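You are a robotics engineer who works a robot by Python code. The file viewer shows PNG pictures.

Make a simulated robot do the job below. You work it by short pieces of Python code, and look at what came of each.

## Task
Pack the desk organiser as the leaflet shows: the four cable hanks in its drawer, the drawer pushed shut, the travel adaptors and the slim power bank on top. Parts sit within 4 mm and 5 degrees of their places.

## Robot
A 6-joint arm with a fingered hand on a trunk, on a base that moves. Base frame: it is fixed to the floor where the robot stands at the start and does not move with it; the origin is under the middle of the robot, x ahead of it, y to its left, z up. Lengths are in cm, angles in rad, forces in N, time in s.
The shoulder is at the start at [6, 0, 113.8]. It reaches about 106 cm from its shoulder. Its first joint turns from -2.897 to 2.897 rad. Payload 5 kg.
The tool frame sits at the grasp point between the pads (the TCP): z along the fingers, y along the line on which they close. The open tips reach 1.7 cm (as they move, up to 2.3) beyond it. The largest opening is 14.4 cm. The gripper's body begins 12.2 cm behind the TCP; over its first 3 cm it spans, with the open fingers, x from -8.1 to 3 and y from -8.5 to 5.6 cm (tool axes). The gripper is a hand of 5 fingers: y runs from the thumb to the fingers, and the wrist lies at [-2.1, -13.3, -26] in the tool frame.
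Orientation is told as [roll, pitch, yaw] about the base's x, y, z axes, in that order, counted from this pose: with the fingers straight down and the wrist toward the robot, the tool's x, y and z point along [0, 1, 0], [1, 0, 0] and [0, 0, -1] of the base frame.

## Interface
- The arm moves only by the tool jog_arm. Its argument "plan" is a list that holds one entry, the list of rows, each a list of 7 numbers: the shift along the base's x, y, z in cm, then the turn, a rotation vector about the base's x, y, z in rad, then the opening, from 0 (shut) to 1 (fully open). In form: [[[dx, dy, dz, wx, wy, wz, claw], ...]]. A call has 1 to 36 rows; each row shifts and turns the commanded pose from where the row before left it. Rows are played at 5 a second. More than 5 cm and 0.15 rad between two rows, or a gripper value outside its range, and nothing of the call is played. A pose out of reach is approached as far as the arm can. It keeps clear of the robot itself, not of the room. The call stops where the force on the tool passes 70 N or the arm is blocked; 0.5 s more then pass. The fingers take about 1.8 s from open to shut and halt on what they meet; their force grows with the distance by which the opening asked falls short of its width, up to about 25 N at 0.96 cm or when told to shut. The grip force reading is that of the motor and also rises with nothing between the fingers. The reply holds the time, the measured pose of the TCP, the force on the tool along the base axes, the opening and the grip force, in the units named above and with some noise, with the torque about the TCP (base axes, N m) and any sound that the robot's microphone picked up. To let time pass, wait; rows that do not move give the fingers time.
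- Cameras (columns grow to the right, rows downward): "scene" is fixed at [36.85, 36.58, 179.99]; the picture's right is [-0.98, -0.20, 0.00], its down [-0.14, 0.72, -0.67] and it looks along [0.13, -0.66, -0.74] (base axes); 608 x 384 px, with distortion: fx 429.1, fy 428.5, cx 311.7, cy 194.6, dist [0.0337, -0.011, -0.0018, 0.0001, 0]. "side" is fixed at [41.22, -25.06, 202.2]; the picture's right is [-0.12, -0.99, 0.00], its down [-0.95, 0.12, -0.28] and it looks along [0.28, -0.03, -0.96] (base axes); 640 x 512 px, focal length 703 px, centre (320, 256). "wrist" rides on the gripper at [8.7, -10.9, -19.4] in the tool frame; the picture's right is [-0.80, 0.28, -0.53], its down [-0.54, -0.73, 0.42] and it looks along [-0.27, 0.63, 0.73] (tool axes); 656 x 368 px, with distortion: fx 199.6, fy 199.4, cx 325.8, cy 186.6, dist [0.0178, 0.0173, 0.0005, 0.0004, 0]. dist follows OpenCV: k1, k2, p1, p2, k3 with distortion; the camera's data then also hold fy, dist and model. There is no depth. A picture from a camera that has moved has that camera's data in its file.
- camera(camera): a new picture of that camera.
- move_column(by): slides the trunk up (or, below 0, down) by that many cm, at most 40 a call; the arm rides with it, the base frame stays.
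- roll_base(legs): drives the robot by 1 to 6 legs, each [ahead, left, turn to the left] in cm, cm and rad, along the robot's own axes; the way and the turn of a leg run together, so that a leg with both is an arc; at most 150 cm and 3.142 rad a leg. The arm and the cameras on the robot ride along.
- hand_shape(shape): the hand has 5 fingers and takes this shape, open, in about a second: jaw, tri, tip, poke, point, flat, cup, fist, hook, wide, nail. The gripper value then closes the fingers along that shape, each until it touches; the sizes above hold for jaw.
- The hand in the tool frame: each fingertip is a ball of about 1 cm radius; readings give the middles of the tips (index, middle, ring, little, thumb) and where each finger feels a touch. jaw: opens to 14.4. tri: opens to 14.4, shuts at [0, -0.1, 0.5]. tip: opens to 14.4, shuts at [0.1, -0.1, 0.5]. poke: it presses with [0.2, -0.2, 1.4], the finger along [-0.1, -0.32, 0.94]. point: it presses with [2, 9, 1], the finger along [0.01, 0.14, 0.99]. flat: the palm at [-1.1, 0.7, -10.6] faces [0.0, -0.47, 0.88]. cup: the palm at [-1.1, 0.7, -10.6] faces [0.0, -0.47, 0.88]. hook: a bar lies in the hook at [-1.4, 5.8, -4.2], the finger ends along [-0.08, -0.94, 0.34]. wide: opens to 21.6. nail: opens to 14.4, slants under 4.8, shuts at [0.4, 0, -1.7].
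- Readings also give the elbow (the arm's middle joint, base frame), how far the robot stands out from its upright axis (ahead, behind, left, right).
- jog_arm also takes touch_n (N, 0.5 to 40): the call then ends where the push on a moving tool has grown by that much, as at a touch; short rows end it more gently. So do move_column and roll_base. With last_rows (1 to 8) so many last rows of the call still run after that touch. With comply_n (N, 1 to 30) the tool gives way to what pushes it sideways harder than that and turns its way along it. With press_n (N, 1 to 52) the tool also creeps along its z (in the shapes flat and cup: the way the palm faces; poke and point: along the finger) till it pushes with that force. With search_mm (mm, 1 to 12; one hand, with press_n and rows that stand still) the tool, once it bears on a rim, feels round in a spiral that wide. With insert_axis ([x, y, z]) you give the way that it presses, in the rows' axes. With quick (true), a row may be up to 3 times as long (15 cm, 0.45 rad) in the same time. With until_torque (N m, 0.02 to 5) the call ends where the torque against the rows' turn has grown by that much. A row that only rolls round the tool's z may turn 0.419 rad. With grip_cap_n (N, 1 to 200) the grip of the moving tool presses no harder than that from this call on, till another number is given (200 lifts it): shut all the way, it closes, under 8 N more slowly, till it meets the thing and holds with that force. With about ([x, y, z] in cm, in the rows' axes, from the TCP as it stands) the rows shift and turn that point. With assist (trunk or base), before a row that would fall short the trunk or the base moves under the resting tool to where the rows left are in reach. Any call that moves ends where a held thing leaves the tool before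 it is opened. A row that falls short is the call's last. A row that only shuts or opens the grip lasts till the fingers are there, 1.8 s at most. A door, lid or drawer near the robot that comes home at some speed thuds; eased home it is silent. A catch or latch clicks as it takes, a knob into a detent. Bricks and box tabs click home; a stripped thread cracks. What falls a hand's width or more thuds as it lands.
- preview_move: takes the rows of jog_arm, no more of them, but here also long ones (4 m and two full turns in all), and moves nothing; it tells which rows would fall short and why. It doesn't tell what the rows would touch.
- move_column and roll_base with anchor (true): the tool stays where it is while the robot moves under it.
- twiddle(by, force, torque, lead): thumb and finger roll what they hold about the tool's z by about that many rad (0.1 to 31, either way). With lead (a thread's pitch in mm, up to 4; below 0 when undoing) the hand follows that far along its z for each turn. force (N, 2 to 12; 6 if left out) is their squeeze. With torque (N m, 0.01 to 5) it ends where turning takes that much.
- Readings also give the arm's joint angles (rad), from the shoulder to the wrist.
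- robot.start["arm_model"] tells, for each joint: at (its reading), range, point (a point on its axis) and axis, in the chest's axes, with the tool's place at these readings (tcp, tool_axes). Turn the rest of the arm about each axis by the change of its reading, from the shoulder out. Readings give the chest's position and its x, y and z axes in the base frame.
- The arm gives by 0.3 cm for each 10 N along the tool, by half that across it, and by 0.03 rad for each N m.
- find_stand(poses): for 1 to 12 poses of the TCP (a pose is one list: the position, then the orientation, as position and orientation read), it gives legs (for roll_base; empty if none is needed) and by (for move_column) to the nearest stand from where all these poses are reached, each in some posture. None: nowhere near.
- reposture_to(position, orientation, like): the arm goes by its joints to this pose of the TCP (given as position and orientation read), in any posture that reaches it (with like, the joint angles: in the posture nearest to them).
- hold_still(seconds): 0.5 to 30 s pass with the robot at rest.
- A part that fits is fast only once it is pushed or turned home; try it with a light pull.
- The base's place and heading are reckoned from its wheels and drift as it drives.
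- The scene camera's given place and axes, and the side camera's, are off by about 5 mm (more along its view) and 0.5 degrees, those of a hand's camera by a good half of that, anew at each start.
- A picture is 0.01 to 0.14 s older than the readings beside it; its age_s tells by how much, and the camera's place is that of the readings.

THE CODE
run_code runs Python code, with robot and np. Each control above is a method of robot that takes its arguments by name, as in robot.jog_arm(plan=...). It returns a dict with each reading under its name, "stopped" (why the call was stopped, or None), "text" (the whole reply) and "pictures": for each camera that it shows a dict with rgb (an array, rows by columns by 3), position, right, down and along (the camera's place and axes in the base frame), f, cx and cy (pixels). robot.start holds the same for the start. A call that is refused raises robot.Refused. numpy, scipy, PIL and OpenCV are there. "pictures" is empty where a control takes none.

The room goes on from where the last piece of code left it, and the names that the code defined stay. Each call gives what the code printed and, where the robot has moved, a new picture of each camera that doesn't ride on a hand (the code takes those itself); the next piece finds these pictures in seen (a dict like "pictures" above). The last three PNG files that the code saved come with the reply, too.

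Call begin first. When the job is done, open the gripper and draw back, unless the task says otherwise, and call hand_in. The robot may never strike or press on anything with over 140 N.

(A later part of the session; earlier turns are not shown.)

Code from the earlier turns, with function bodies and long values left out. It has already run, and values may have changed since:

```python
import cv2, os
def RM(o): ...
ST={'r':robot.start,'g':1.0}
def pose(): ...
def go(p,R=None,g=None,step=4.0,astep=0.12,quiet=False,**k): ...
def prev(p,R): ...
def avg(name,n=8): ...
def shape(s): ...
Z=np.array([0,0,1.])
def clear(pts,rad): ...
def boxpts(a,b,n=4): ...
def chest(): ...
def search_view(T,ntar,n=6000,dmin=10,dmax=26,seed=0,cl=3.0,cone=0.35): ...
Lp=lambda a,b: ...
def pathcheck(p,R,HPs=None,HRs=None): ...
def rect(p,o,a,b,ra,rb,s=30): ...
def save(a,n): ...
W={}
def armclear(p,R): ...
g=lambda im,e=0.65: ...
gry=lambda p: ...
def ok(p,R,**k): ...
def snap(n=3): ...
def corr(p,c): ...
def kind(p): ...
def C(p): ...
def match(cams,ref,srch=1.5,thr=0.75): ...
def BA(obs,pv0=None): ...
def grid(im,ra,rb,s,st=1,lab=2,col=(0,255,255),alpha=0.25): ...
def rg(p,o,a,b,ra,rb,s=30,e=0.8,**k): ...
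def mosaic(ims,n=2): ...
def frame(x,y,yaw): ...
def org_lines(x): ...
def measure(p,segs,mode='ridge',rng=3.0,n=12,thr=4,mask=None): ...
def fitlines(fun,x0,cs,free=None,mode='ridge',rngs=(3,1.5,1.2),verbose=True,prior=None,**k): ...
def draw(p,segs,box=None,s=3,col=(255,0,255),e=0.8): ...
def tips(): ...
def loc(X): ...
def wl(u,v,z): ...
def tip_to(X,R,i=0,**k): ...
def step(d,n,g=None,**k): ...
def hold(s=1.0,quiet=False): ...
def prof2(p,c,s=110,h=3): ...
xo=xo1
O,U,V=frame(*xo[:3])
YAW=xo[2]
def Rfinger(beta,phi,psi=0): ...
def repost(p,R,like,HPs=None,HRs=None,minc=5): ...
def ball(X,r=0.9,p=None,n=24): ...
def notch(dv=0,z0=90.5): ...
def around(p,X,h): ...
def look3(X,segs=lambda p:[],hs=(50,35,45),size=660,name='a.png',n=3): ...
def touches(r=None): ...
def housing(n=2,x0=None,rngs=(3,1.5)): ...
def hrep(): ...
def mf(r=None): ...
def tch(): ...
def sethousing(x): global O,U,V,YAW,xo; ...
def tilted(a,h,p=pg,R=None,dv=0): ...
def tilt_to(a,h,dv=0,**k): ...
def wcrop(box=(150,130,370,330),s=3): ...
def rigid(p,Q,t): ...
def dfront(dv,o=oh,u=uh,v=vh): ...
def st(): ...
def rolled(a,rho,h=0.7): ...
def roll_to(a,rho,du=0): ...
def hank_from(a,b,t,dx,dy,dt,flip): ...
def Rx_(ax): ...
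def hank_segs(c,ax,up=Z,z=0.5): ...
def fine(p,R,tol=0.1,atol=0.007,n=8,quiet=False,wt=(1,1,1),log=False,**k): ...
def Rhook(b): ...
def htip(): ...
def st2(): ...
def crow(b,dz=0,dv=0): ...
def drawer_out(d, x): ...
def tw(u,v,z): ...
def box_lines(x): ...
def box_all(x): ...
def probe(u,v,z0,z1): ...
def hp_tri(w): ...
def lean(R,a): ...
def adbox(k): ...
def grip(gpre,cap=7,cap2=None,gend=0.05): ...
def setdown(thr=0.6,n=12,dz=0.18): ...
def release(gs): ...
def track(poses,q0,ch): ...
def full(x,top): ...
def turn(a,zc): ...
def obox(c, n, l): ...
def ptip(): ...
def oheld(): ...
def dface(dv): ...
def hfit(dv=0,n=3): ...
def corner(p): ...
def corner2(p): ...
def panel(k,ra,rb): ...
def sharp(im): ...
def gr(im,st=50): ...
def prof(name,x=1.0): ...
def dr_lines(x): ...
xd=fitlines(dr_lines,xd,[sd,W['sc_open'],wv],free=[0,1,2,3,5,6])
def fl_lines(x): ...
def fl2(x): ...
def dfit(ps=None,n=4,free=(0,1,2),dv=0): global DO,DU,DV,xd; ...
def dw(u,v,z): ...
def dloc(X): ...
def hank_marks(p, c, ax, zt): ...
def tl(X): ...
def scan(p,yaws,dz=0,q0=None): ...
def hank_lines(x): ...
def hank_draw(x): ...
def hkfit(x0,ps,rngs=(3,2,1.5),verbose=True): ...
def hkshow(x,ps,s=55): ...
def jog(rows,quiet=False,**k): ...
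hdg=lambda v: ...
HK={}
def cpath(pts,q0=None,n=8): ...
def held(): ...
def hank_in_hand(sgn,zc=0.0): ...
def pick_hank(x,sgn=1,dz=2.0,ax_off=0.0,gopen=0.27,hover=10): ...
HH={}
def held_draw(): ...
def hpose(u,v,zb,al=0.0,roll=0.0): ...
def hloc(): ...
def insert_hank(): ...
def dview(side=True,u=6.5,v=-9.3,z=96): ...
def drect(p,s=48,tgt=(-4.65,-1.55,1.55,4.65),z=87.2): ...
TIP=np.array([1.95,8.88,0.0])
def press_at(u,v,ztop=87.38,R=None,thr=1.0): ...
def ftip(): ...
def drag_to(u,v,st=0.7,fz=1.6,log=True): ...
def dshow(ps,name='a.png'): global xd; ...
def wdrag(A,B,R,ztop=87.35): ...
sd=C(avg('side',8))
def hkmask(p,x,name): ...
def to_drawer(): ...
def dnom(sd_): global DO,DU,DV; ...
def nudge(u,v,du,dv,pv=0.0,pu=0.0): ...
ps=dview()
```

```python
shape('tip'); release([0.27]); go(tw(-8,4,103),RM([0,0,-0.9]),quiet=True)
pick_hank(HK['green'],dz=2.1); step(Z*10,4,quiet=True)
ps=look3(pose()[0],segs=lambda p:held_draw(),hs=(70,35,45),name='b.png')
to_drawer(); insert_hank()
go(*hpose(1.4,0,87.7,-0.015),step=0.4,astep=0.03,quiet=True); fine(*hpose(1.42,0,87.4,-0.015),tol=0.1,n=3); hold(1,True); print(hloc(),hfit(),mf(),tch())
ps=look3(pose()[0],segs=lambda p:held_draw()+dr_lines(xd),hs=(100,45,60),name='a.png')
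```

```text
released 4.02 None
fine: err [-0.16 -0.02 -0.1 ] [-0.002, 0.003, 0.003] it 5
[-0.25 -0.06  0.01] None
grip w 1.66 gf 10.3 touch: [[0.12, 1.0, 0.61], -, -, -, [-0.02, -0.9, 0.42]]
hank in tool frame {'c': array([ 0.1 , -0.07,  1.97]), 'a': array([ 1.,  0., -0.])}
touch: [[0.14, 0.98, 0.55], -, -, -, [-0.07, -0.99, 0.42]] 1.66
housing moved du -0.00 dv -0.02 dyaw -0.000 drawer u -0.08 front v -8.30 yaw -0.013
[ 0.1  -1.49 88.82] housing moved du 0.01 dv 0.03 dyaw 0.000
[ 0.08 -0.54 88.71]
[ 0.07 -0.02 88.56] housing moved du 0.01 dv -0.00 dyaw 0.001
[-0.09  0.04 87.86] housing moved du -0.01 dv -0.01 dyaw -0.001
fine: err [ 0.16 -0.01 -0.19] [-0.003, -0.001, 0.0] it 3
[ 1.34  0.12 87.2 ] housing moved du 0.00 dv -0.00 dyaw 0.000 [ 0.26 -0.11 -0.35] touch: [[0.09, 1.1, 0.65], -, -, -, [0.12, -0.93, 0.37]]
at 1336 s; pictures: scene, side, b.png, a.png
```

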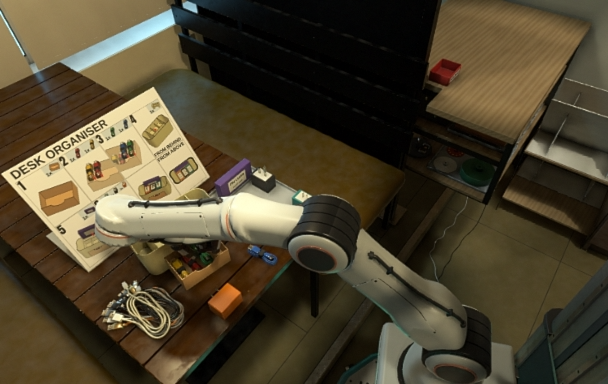

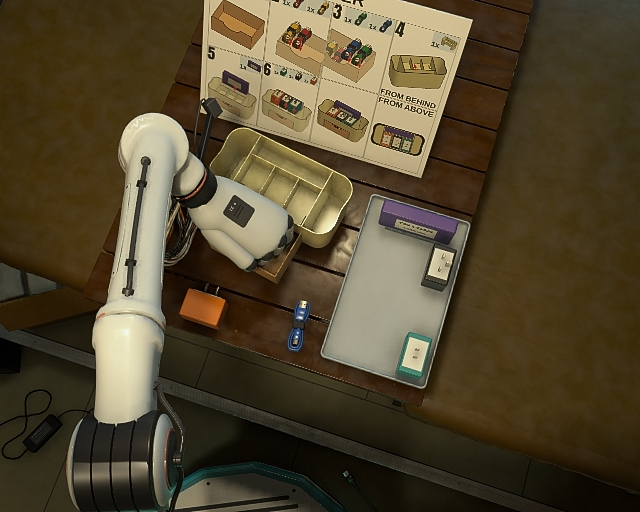

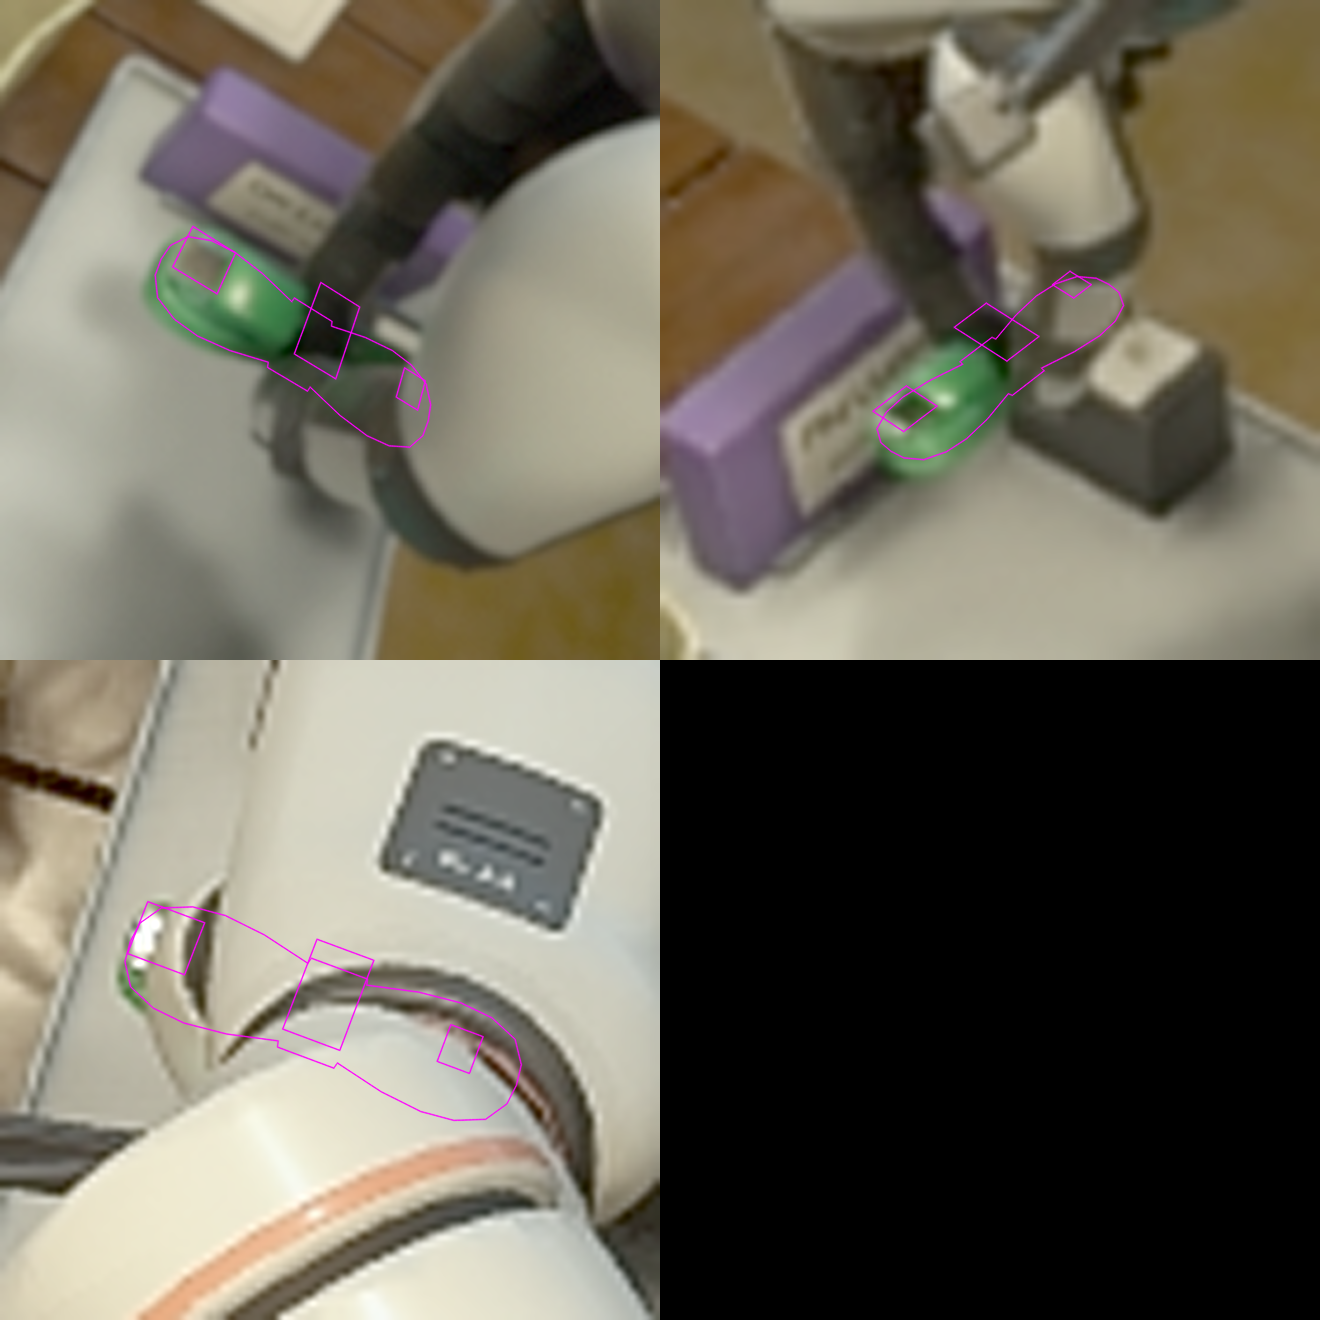

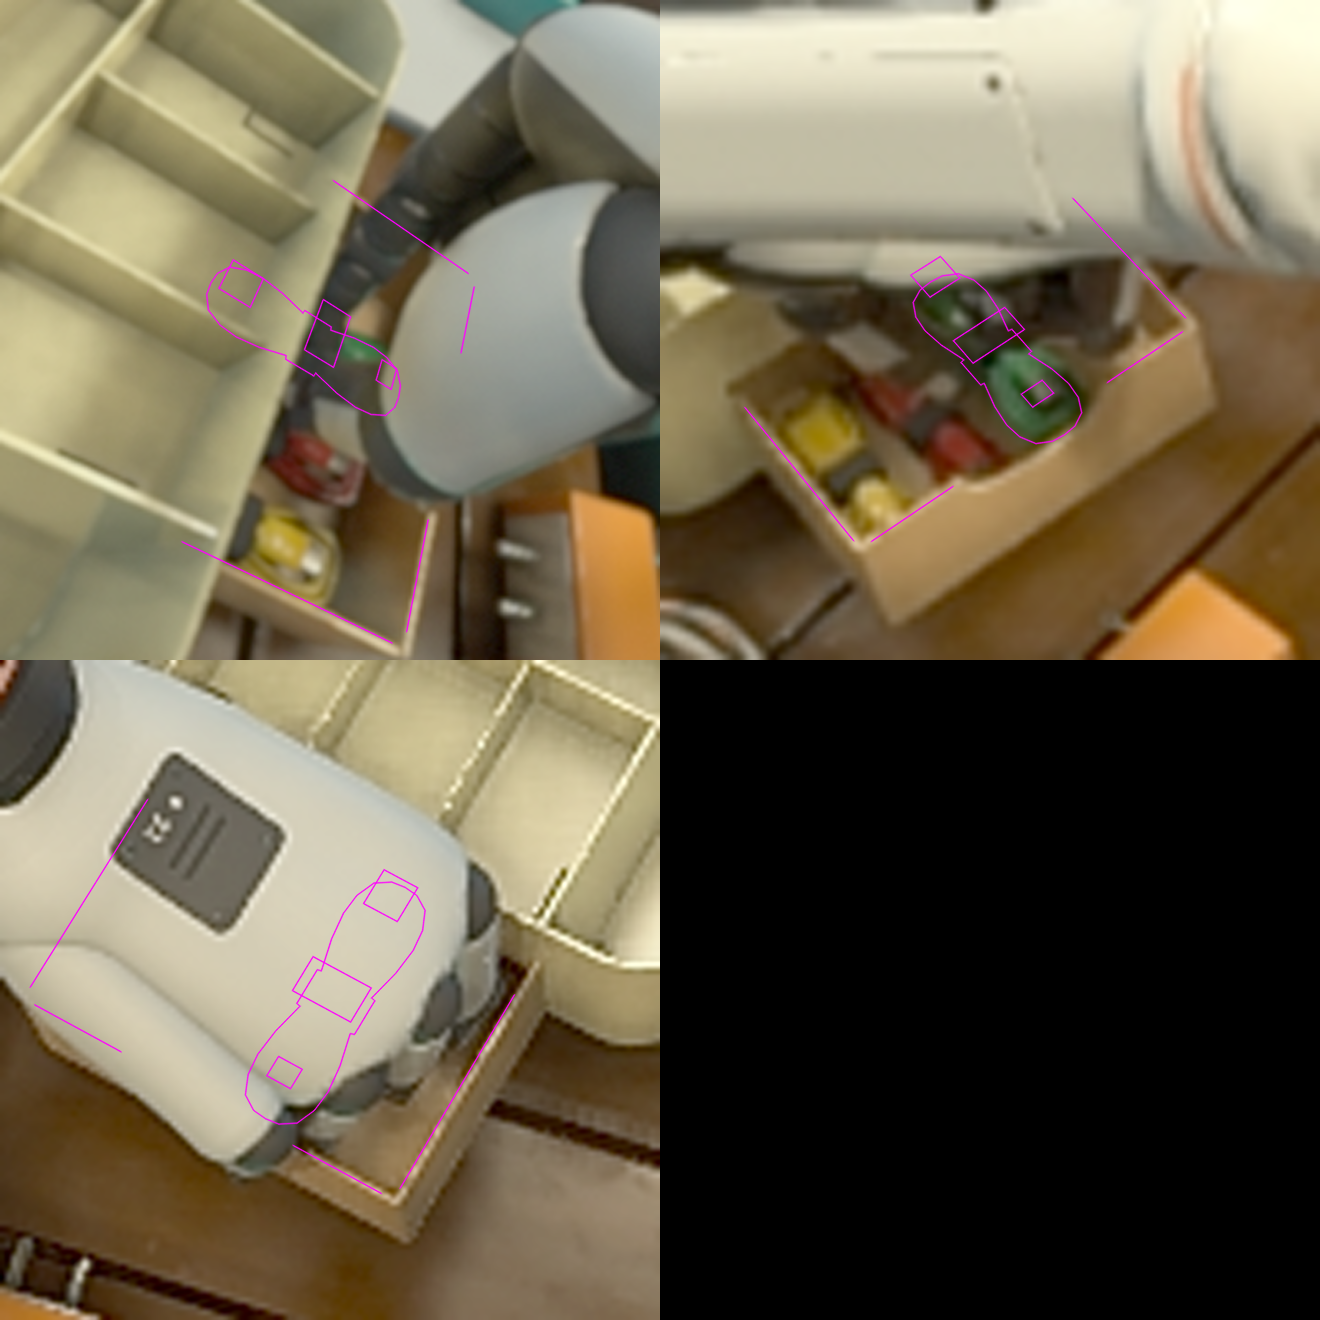

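```python
fine(*hpose(1.5,-0.02,87.1,-0.015),tol=0.1,n=4); hold(0.8,True); print(hloc(),mf(),tch())
jog([[0,0,0,0,0,0,0.10]],quiet=True); hold(0.5,True); print(ST['r']['width'],ST['r']['grip_force'],tch())
jog([[0,0,0,0,0,0,0.165]],quiet=True); hold(0.7,True); print(ST['r']['width'],ST['r']['grip_force'],tch())
step(Z*3-DU*0.3,5,quiet=True); step(Z*6.5-DV*1.5,4,quiet=True)
ps=dview(); dshow(ps)
```

```text
fine: err [-0.06 -0.05 -0.02] [-0.003, -0.001, 0.0] it 3
[ 1.57 -0.04 87.07] [ 0.2   0.17 -0.27] touch: [[0.07, 1.11, 0.63], -, -, -, [0.1, -0.9, 0.4]]
1.73 9.3 touch: [[0.1, 1.13, 0.61], -, -, -, [0.12, -1.0, 0.33]]
2.59 0.0 None
drawer u -0.28 front v -8.35 yaw -0.015
side drawer u -0.08 front v -8.32 yaw -0.015
wrist drawer u -0.28 front v -8.47 yaw -0.014
at 1350 s; pictures: scene, side, a.png
```

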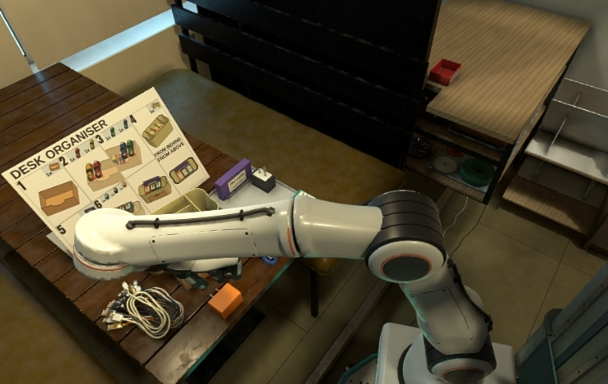

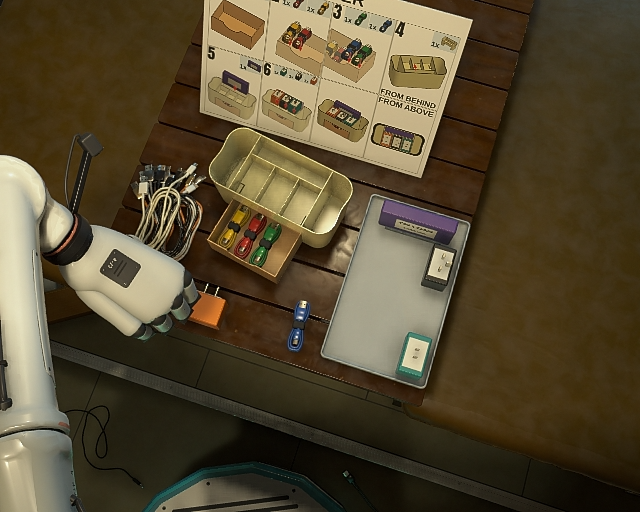

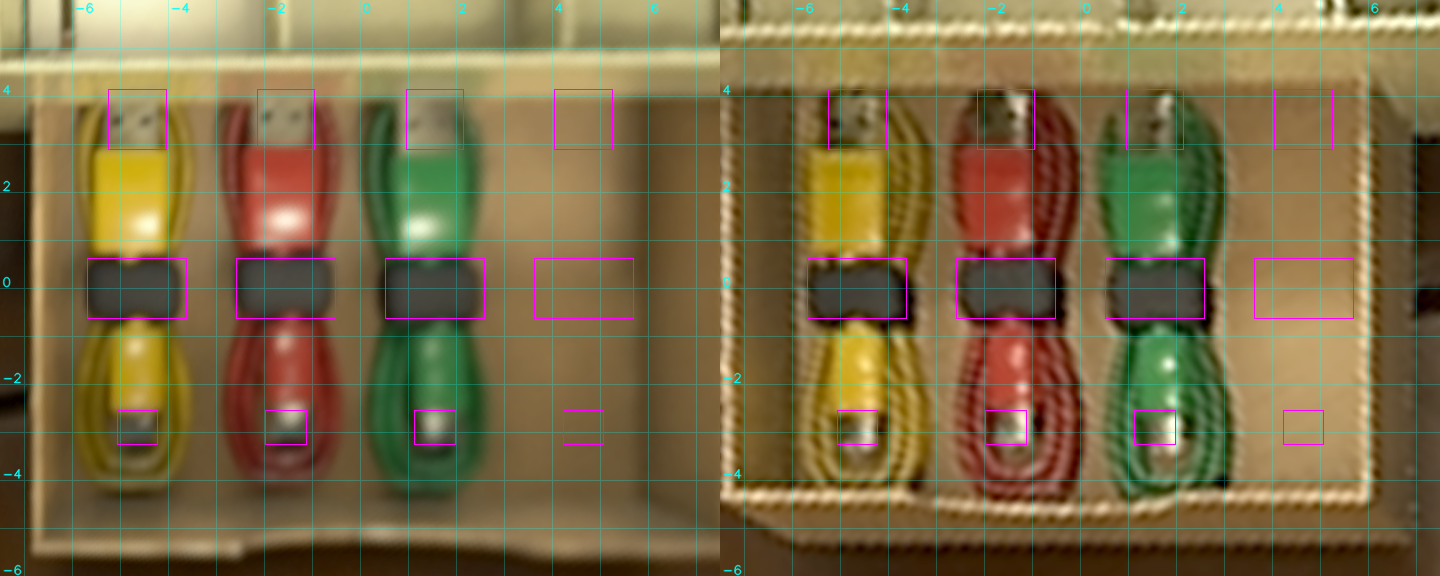

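```python
dnom(ps[1]); shape('point'); hold(0.5,True)
nudge(1.52,-0.08,3.13,0.06,pv=0.05); step(Z*7.5-DV*1,3,quiet=True)
ps=dview(u=9.5); dshow(ps)
```

```text
press [ 1.59  0.   88.18] 2.21 touch: [[2.02, 8.98, 0.82], -, -, -, -]
dragged [3.14 0.13 0.06]
drawer u -0.00 front v -8.33 yaw -0.012
side drawer u 0.01 front v -8.33 yaw -0.012
wrist drawer u -0.12 front v -8.34 yaw -0.013
at 1390 s; pictures: scene, side, a.png
```

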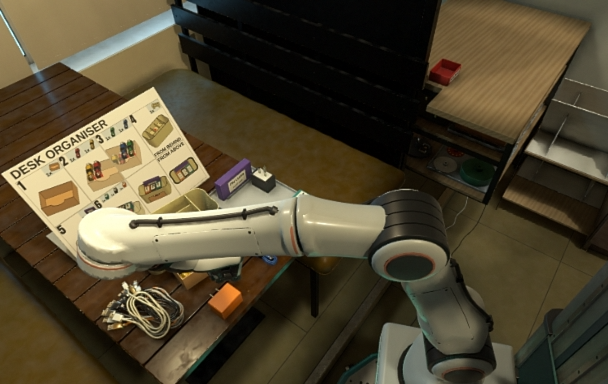

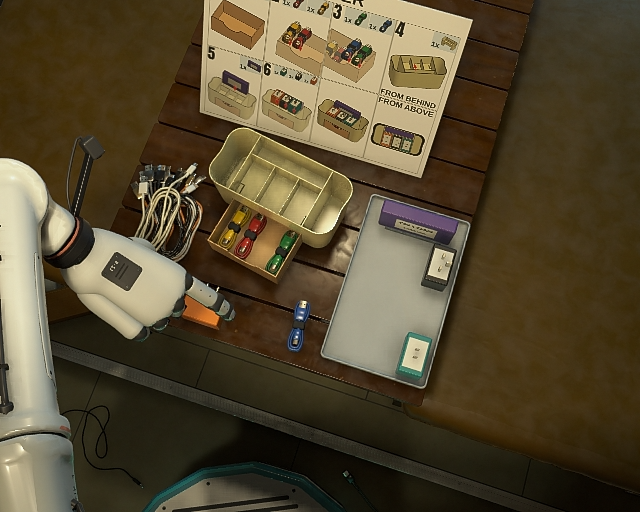

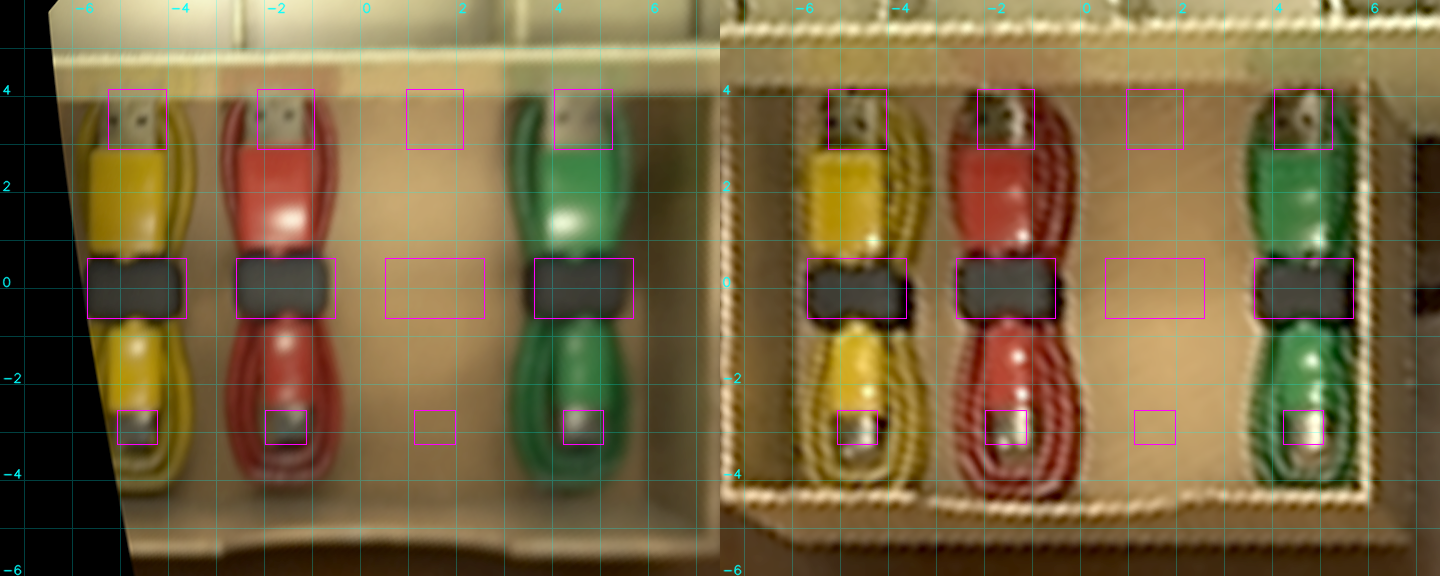

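```python
HK['blue']=hkmask(ps[1],HK['blue'],'blue')
shape('tip'); release([0.27]); pick_hank(HK['blue'],dz=2.08,hover=12); step(Z*10,4,quiet=True)
ps=look3(pose()[0],segs=lambda p:held_draw(),hs=(70,35,45),name='b.png')
p=pose()[0]; go(tw(-6,-1,101),pose()[1],quiet=True)
hold(0.5,True); sd=C(avg('side',6)); print(hfit())
Rin=lean(Rx_(DV),-0.12); dnom(W.get('none',None) or dview.__globals__['ps'][2]) if False else None
print(loc(DO),xd[2]-YAW)
```

```text
blue [63.61, -23.965, -0.332, 85.0] shift 0.00 0.01 0.002
released 4.04 None
fine: err [0.04 0.04 0.15] [0.002, -0.001, -0.001] it 5
[ 0.36 -0.02  0.1 ] None
grip w 1.97 gf 9.9 touch: [[0.13, 1.17, 0.47], -, -, -, [-0.04, -0.97, 0.38]]
hank in tool frame {'c': array([-0.02, -0.07,  2.18]), 'a': array([ 1., -0.,  0.])}
touch: [[0.19, 1.12, 0.54], -, -, -, [-0.04, -1.01, 0.37]] 1.97
housing moved du 0.01 dv -0.01 dyaw 0.001
[-0.13 -3.33  0.  ] -0.013484411409453112
at 1411 s; pictures: scene, side, b.png
```

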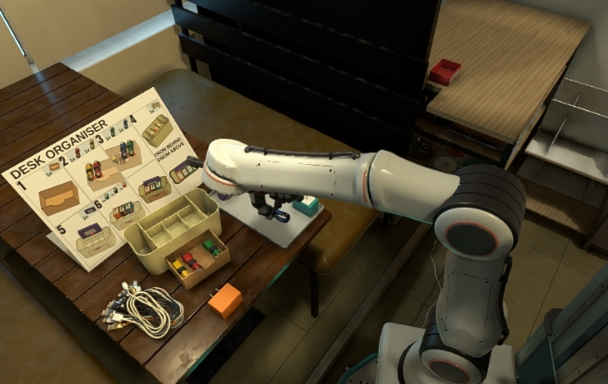

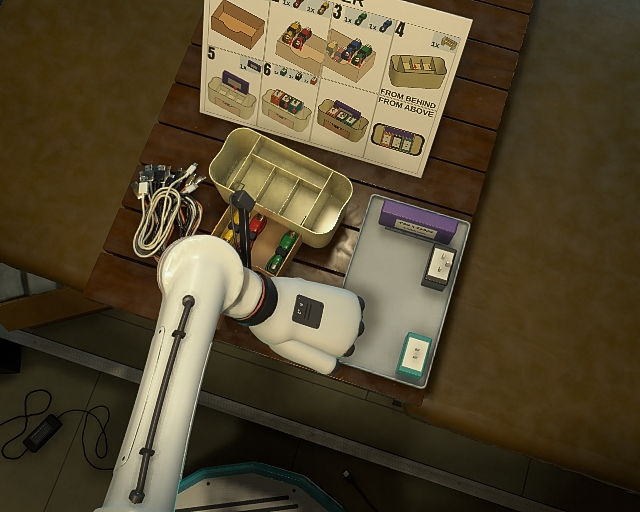

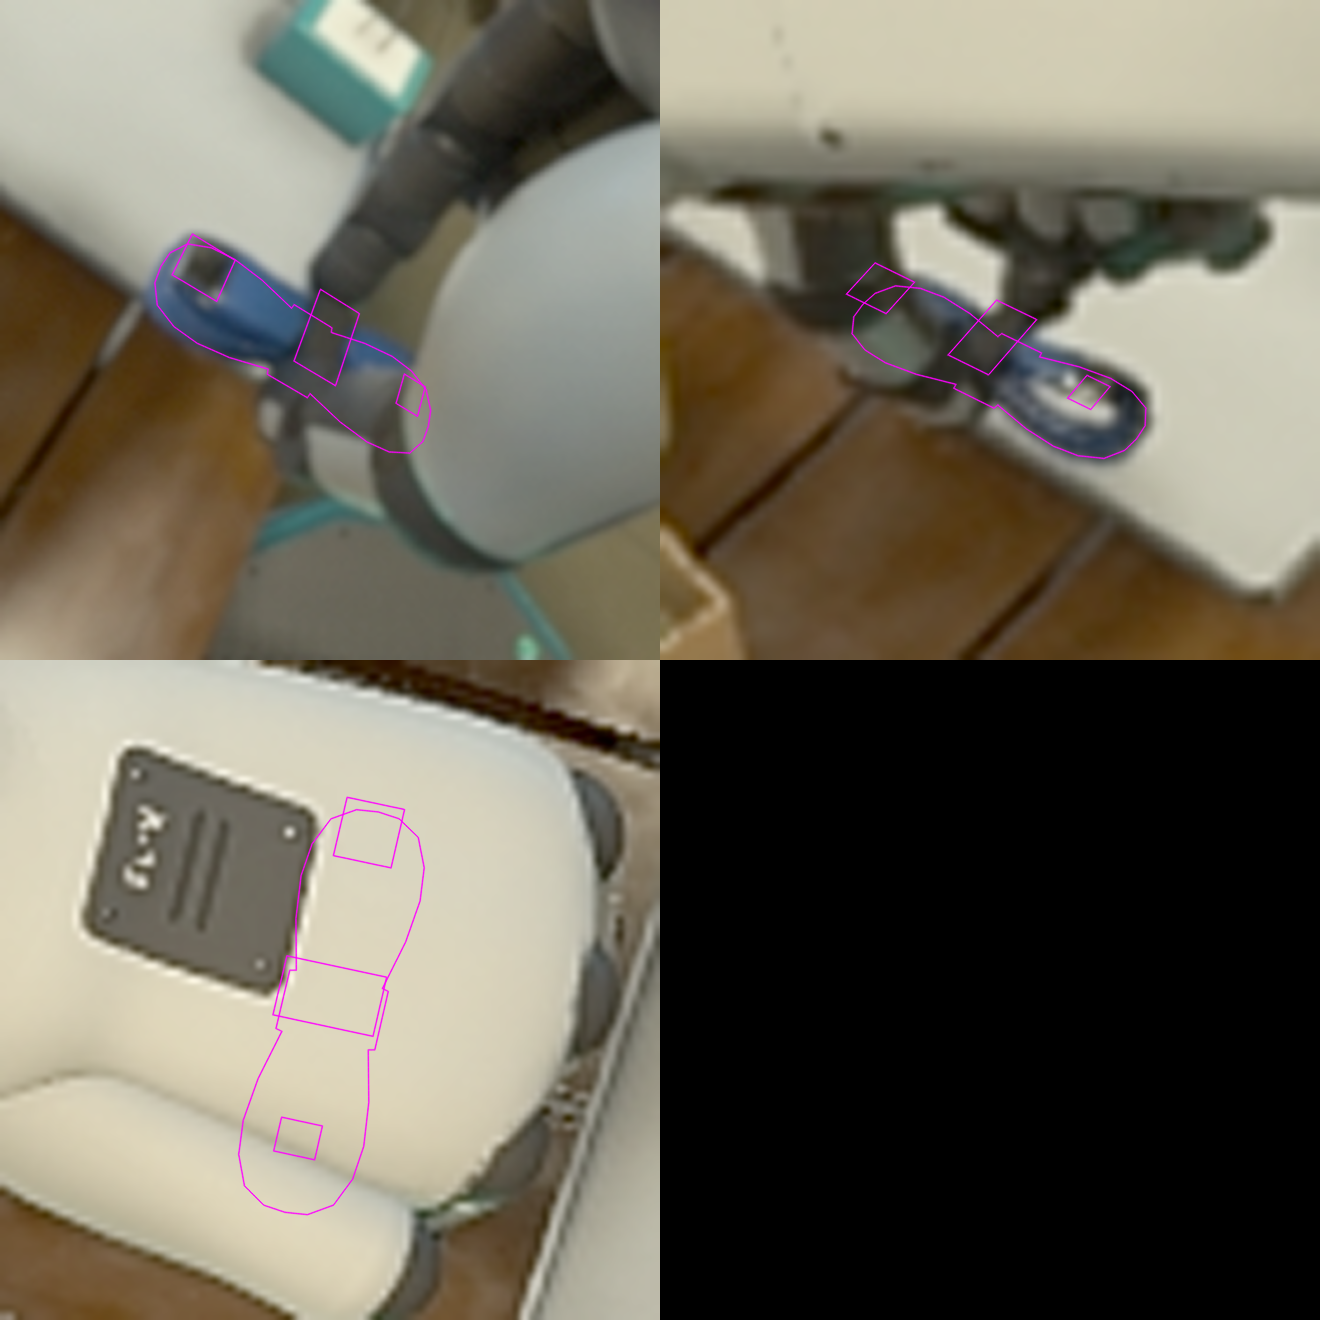

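```python
pa=dw(0,-1.5,101); assert ok(pa,Rin); go(pa,Rin,step=3,quiet=True); go(dw(0,-1.5,93.5),Rin,step=2,quiet=True); fine(dw(0,-1.4,93.0),Rin,tol=0.15,n=2,quiet=True)
insert_hank()
go(*hpose(1.5,0,87.7,-0.015),step=0.4,astep=0.03,quiet=True); fine(*hpose(1.53,0.03,87.5,-0.015),tol=0.1,n=2)
fine(*hpose(1.53,0.03,87.15,-0.015),tol=0.09,n=5); hold(0.8,True); print(hloc(),mf(),tch())
jog([[0,0,0,0,0,0,0.10]],quiet=True); hold(0.5,True)
jog([[0,0,0,0,0,0,0.165]],quiet=True); hold(0.7,True); print(ST['r']['width'],ST['r']['grip_force'],tch())
step(Z*3-DU*0.3,5,quiet=True); step(Z*6.5-DV*1.5,4,quiet=True)
ps=dview(u=8); dshow(ps)
```

```text
[-0.06 -1.32 88.96] housing moved du -0.00 dv 0.02 dyaw -0.001
[ 0.09 -0.65 88.54]
[ 0.1   0.01 88.64] housing moved du 0.01 dv 0.00 dyaw 0.001
[-0.22  0.06 87.96] housing moved du -0.01 dv -0.00 dyaw -0.000
fine: err [-0.03  0.03 -0.08] [0.002, -0.003, -0.001] it 2
fine: err [-0.21 -0.15 -0.09] [0.002, -0.001, -0.001] it 5
[ 1.76 -0.04 87.1 ] [ 0.14  0.1  -0.39] touch: [[0.03, 1.05, 0.52], -, -, -, [-0.02, -1.08, 0.43]]
2.12 0.0 None
drawer u 0.00 front v -8.40 yaw -0.009
side drawer u 0.01 front v -8.34 yaw -0.012
wrist drawer u -0.27 front v -8.41 yaw -0.010
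at 1437 s; pictures: scene, side, a.png
```

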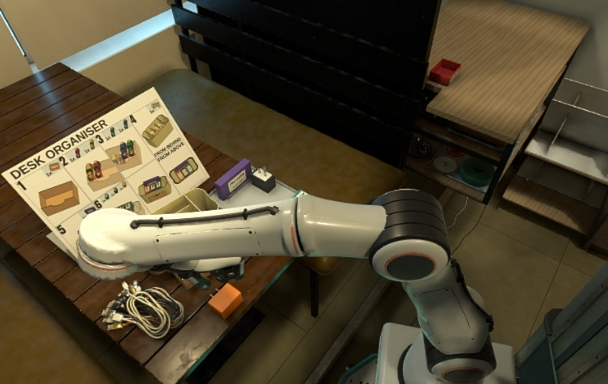

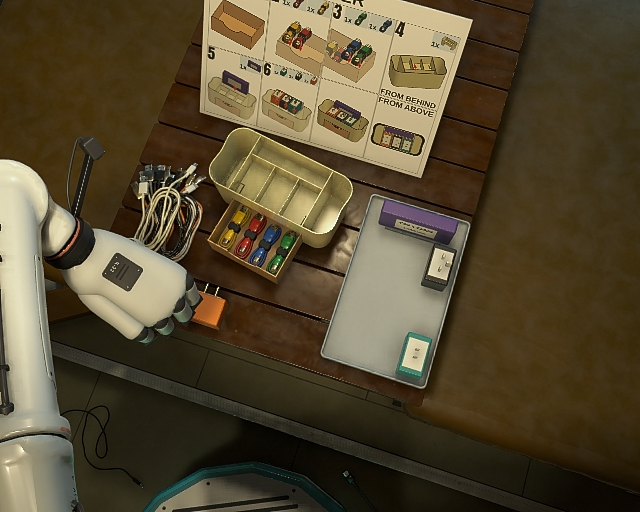

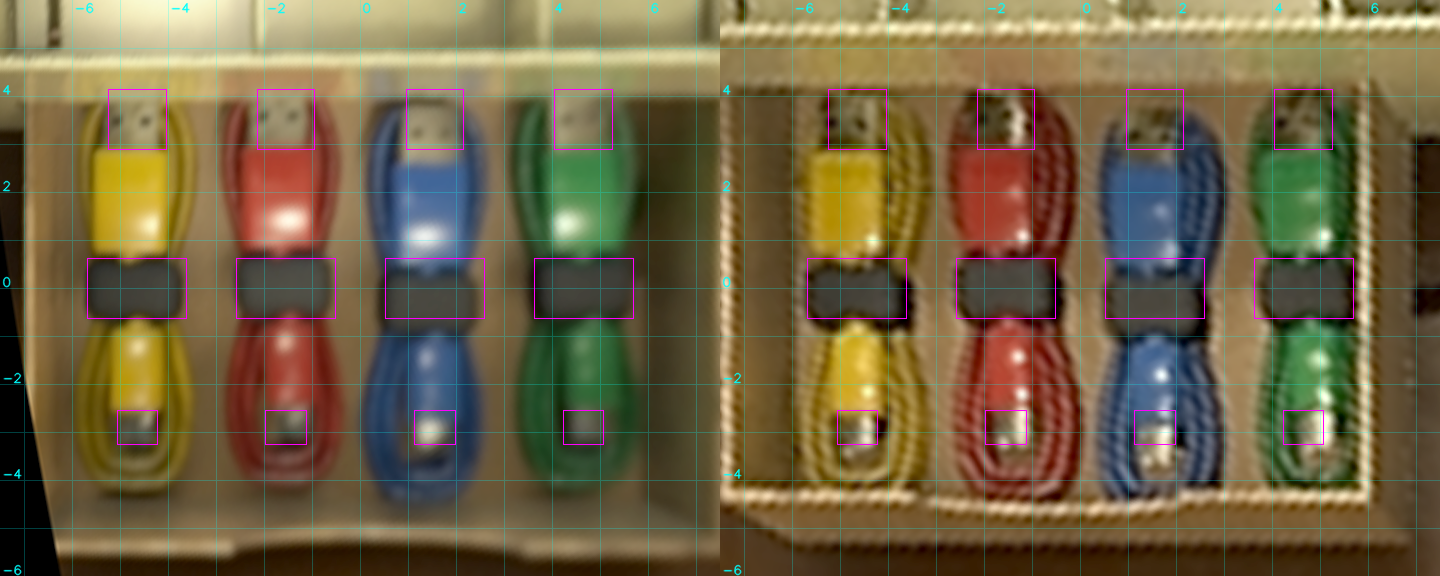

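```python
dnom(ps[1]); shape('point'); hold(0.5,True)
nudge(1.5,-0.27,0.04,0.22); step(Z*7.5-DV*1,3,quiet=True)
ps=dview(u=8); dshow(ps)
```

```text
press [ 1.55 -0.18 88.22] 1.68 touch: [[1.96, 8.9, 0.95], -, -, -, -]
dragged [ 0.07  0.16 -0.11]
drawer u -0.09 front v -8.31 yaw -0.012
side drawer u 0.01 front v -8.34 yaw -0.012
wrist drawer u -0.11 front v -8.30 yaw -0.011
at 1461 s; pictures: scene, side, a.png
```

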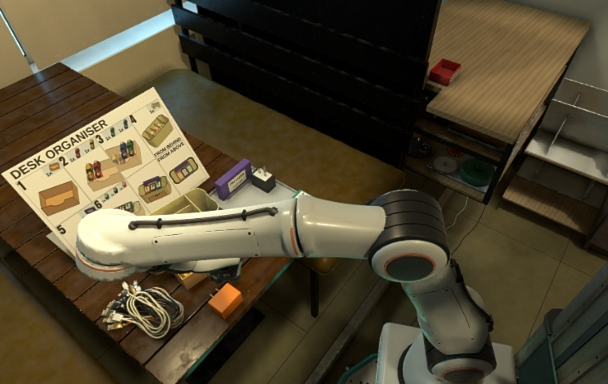

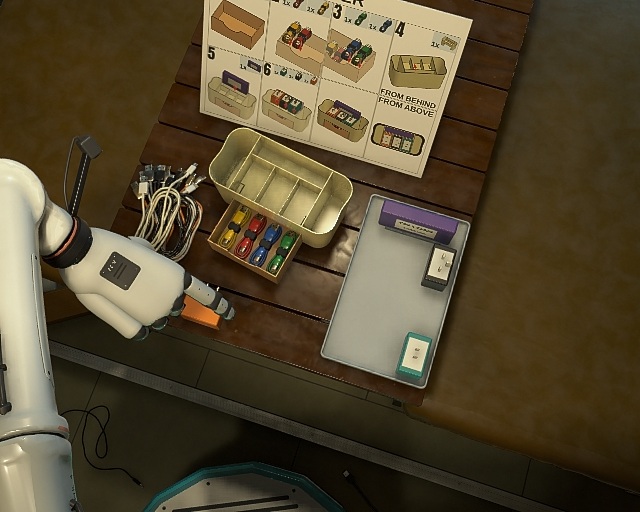

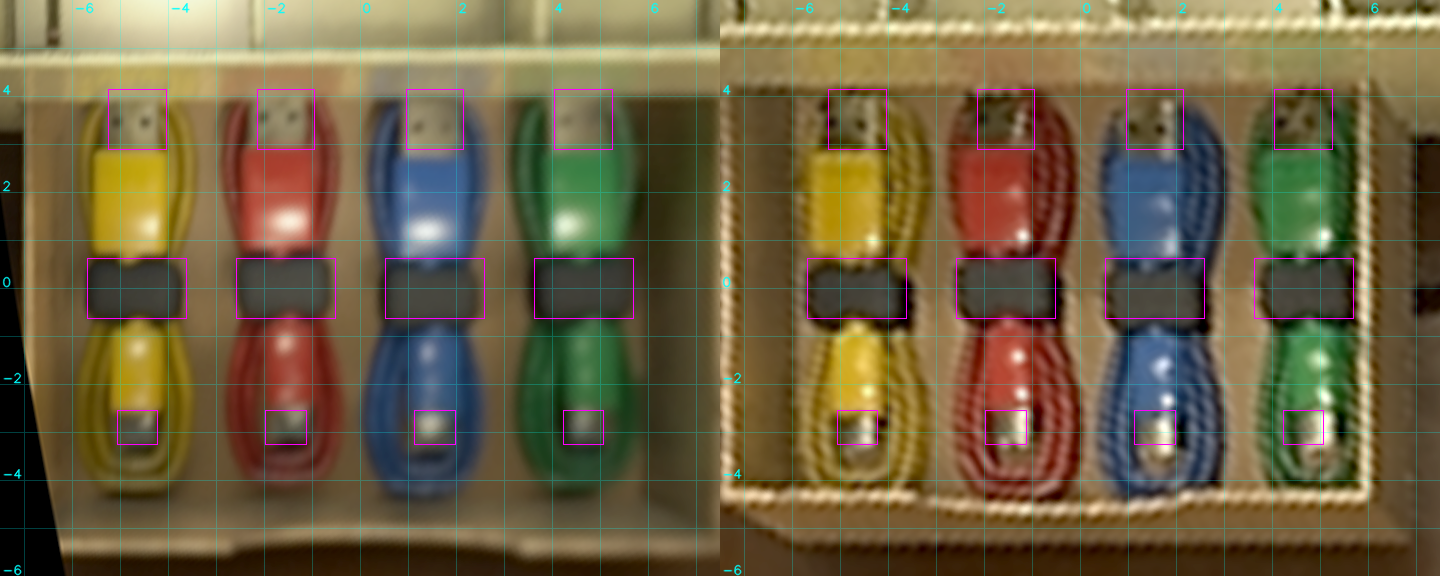

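```python
W['packed']=ps
Ry=RM([0,0,YAW]); pt=lambda v,z=87.6,u=-0.05:wl(u,v,z)-Ry@TIP
cpath([(pt(-10.6,100),Ry),(pt(-10.6),Ry),(pt(-1),Ry)])
assert ok(pt(-10.6,100),Ry); go(pt(-10.6,100),Ry,quiet=True); go(pt(-10.4,90),Ry,step=2,quiet=True); fine(pt(-10.3,89.5),Ry,tol=0.15,n=2); go(pt(-10.1),Ry,step=1,quiet=True); hold(1.5,True); F0=mf(); print(hfit(),tch())
for v in np.arange(-9.4,-2.0,0.8):
    go(pt(v),Ry,step=0.2,quiet=True); hold(0.5,True); xa=np.array(xo).copy(); s=hfit(); print(loc(tips()[0]),(mf()-F0).round(1),s,tch())
    if np.linalg.norm(xo[:2]-xa[:2])>0.15: break
ps=look3(wl(0,-2,88),hs=(100,45,60),name='b.png')
```

```text
[ 0.07 -0.27  0.    2.18 -0.71  0.84  0.61] min|q5| 0.84 err 0.00 jump 0.26
   [ 0.07 -0.11  0.    2.36 -0.94  0.52  1.07] min|q5| 0.52 err 0.00 jump 0.26
   [ 0.18  0.11  0.    2.11 -0.81  0.47  0.88] min|q5| 0.47 err 0.00 jump 0.26
fine: err [ 0.03 -0.04 -0.13] [-0.0, -0.002, 0.004] it 2
housing moved du -0.00 dv -0.02 dyaw 0.000 None
[-0.12 -9.39 87.61] [0.1 0.1 0.1] housing moved du -0.00 dv -0.00 dyaw 0.000 None
[-0.16 -8.67 87.79] [-0.2 -0.3  0.2] housing moved du 0.00 dv 0.00 dyaw 0.000 None
[-0.31 -7.77 87.62] [ 0.3  0.3 -0. ] housing moved du -0.00 dv 0.00 dyaw -0.000 None
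[-0.13 -6.82 87.55] [ 0.1 -0.4 -0.2] housing moved du 0.00 dv 0.00 dyaw -0.000 touch: [[1.52, 9.95, -0.45], -, -, -, -]
[-0.03 -6.28 87.66] [ 0.1 -0.3 -0. ] housing moved du 0.00 dv -0.00 dyaw 0.000 touch: [[1.57, 9.89, -0.42], -, -, -, -]
[-0.12 -5.39 87.65] [-0.  -0.9 -0.1] housing moved du -0.00 dv 0.00 dyaw -0.000 touch: [[1.54, 10.07, -0.45], -, -, -, -]
[-0.2  -4.62 87.52] [-0.5  0.1 -0.2] housing moved du 0.00 dv -0.00 dyaw 0.000 None
[-0.03 -3.73 87.72] [-0.1 -0.1 -0. ] housing moved du 0.00 dv 0.00 dyaw 0.000 None
[ 0.17 -2.93 87.63] [ 0.1  0.1 -0.3] housing moved du -0.00 dv 0.00 dyaw -0.000 None
[-0.04 -1.97 87.64] [-0.3 -0.5 -0.3] housing moved du -0.00 dv 0.00 dyaw -0.000 None
at 1488 s; pictures: scene, side, b.png
```

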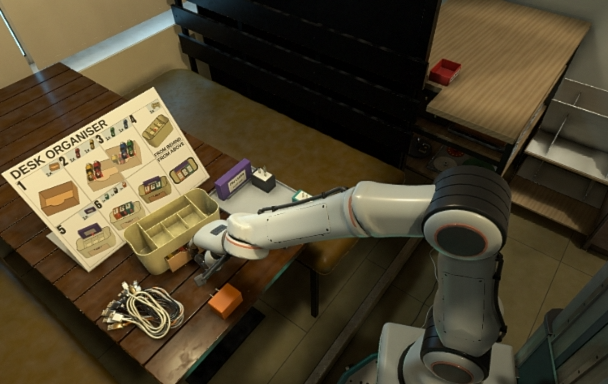

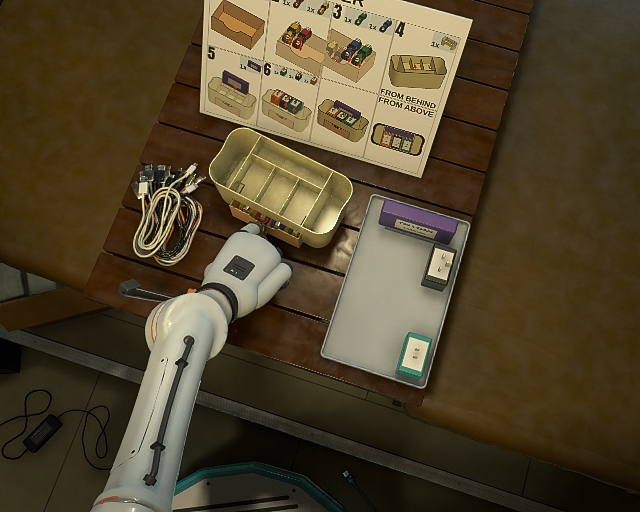

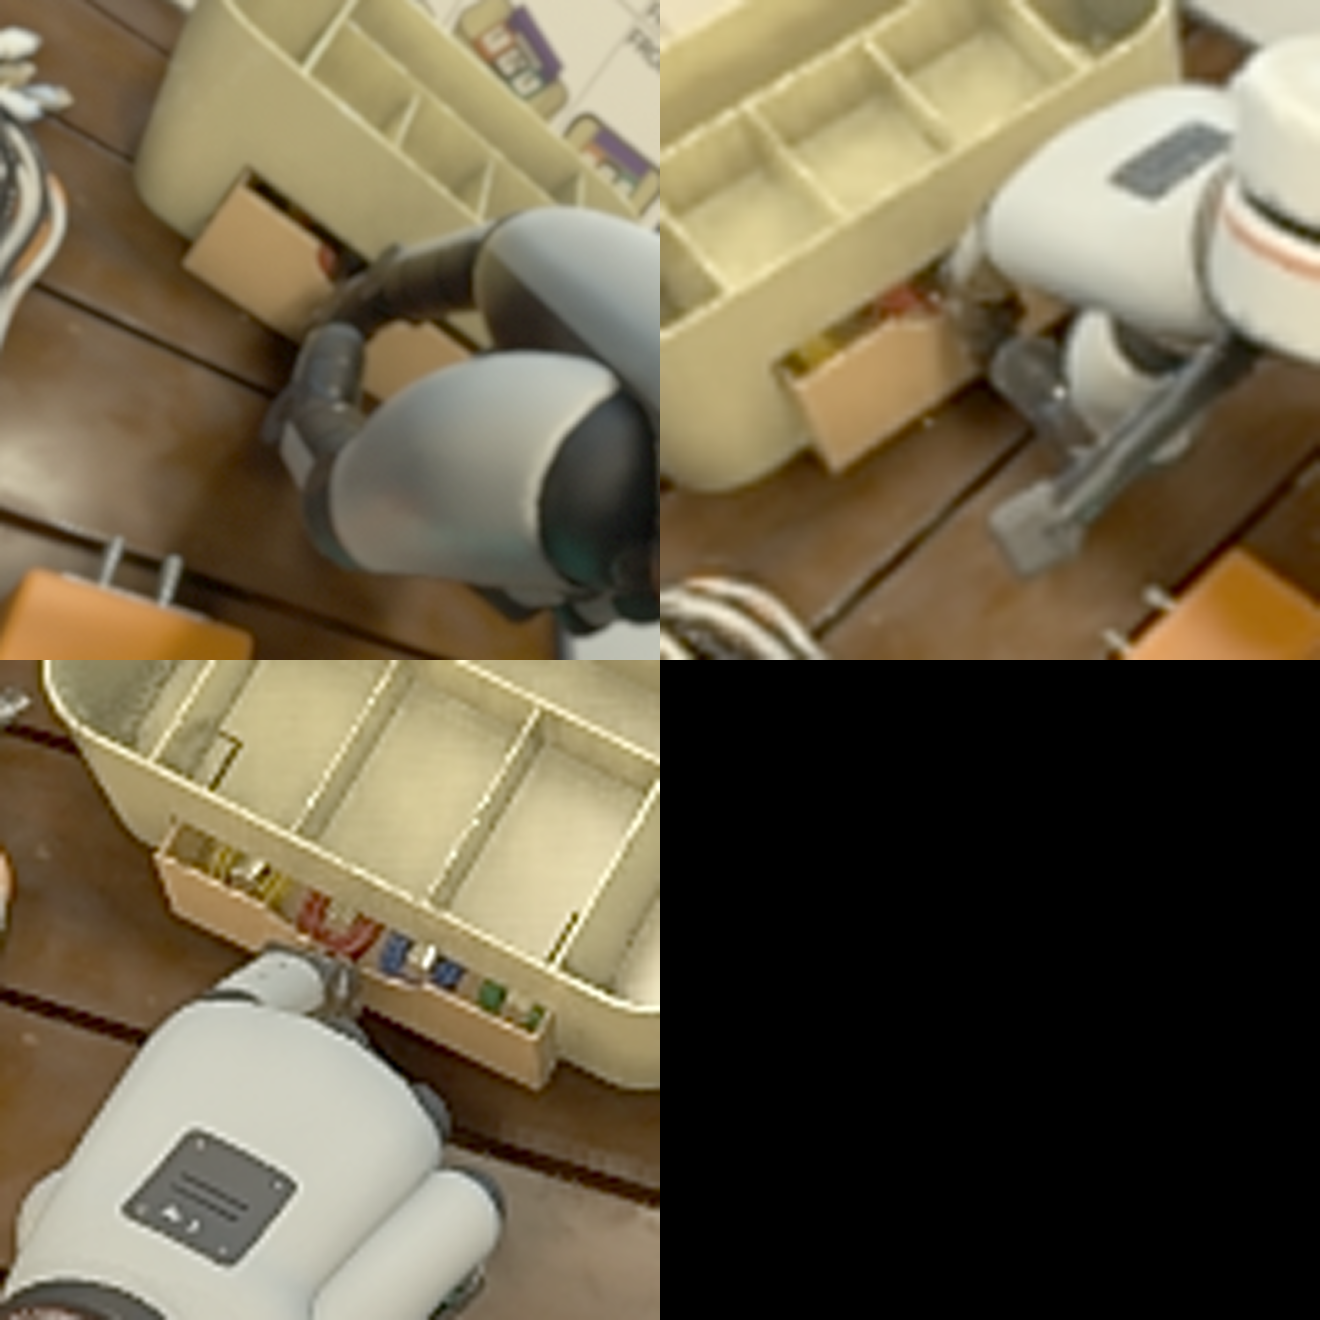

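```python
W['nearly']=ps; xa=np.array(xo).copy()
for i in range(7):
    step(V*0.18,1,quiet=True); hold(0.6,True); s=hfit(); t=loc(tips()[0]); print(t,(mf()-F0).round(1),s,tch())
    if np.linalg.norm(xo[:2]-xa[:2])>0.2 or t[1]>-1.0: break
step(-V*2,3,quiet=True); hold(0.5,True)
ps=look3(wl(-3,0,88),segs=lambda p:dface(-0.1),hs=(70,30,50),name='b.png')
```

```text
[-0.08 -1.93 87.43] [-0.4 -0.3 -0.2] housing moved du -0.00 dv 0.00 dyaw -0.000 None
[-0.16 -1.79 87.72] [ 0.2 -0.1 -0.2] housing moved du 0.00 dv 0.00 dyaw 0.000 None
[-0.   -1.6  87.43] [ 0.1 -0.6 -0.3] housing moved du -0.00 dv 0.00 dyaw -0.000 touch: [[1.42, 9.91, -0.41], -, -, -, -]
[-0.2  -1.53 87.45] [ 0.  -0.2 -0.1] housing moved du -0.00 dv -0.00 dyaw 0.000 None
[-0.3  -1.39 87.48] [ 0.3 -0.2 -0.2] housing moved du 0.00 dv 0.00 dyaw 0.000 None
[-0.25 -1.26 87.45] [ 0.1 -0.6 -0.2] housing moved du 0.02 dv 0.16 dyaw 0.002 touch: [[1.47, 9.87, -0.3], -, -, -, -]
[-0.2  -1.41 87.48] [-0.  -0.   0.2] housing moved du -0.01 dv 0.21 dyaw 0.001 None
at 1499 s; pictures: scene, side, b.png
```

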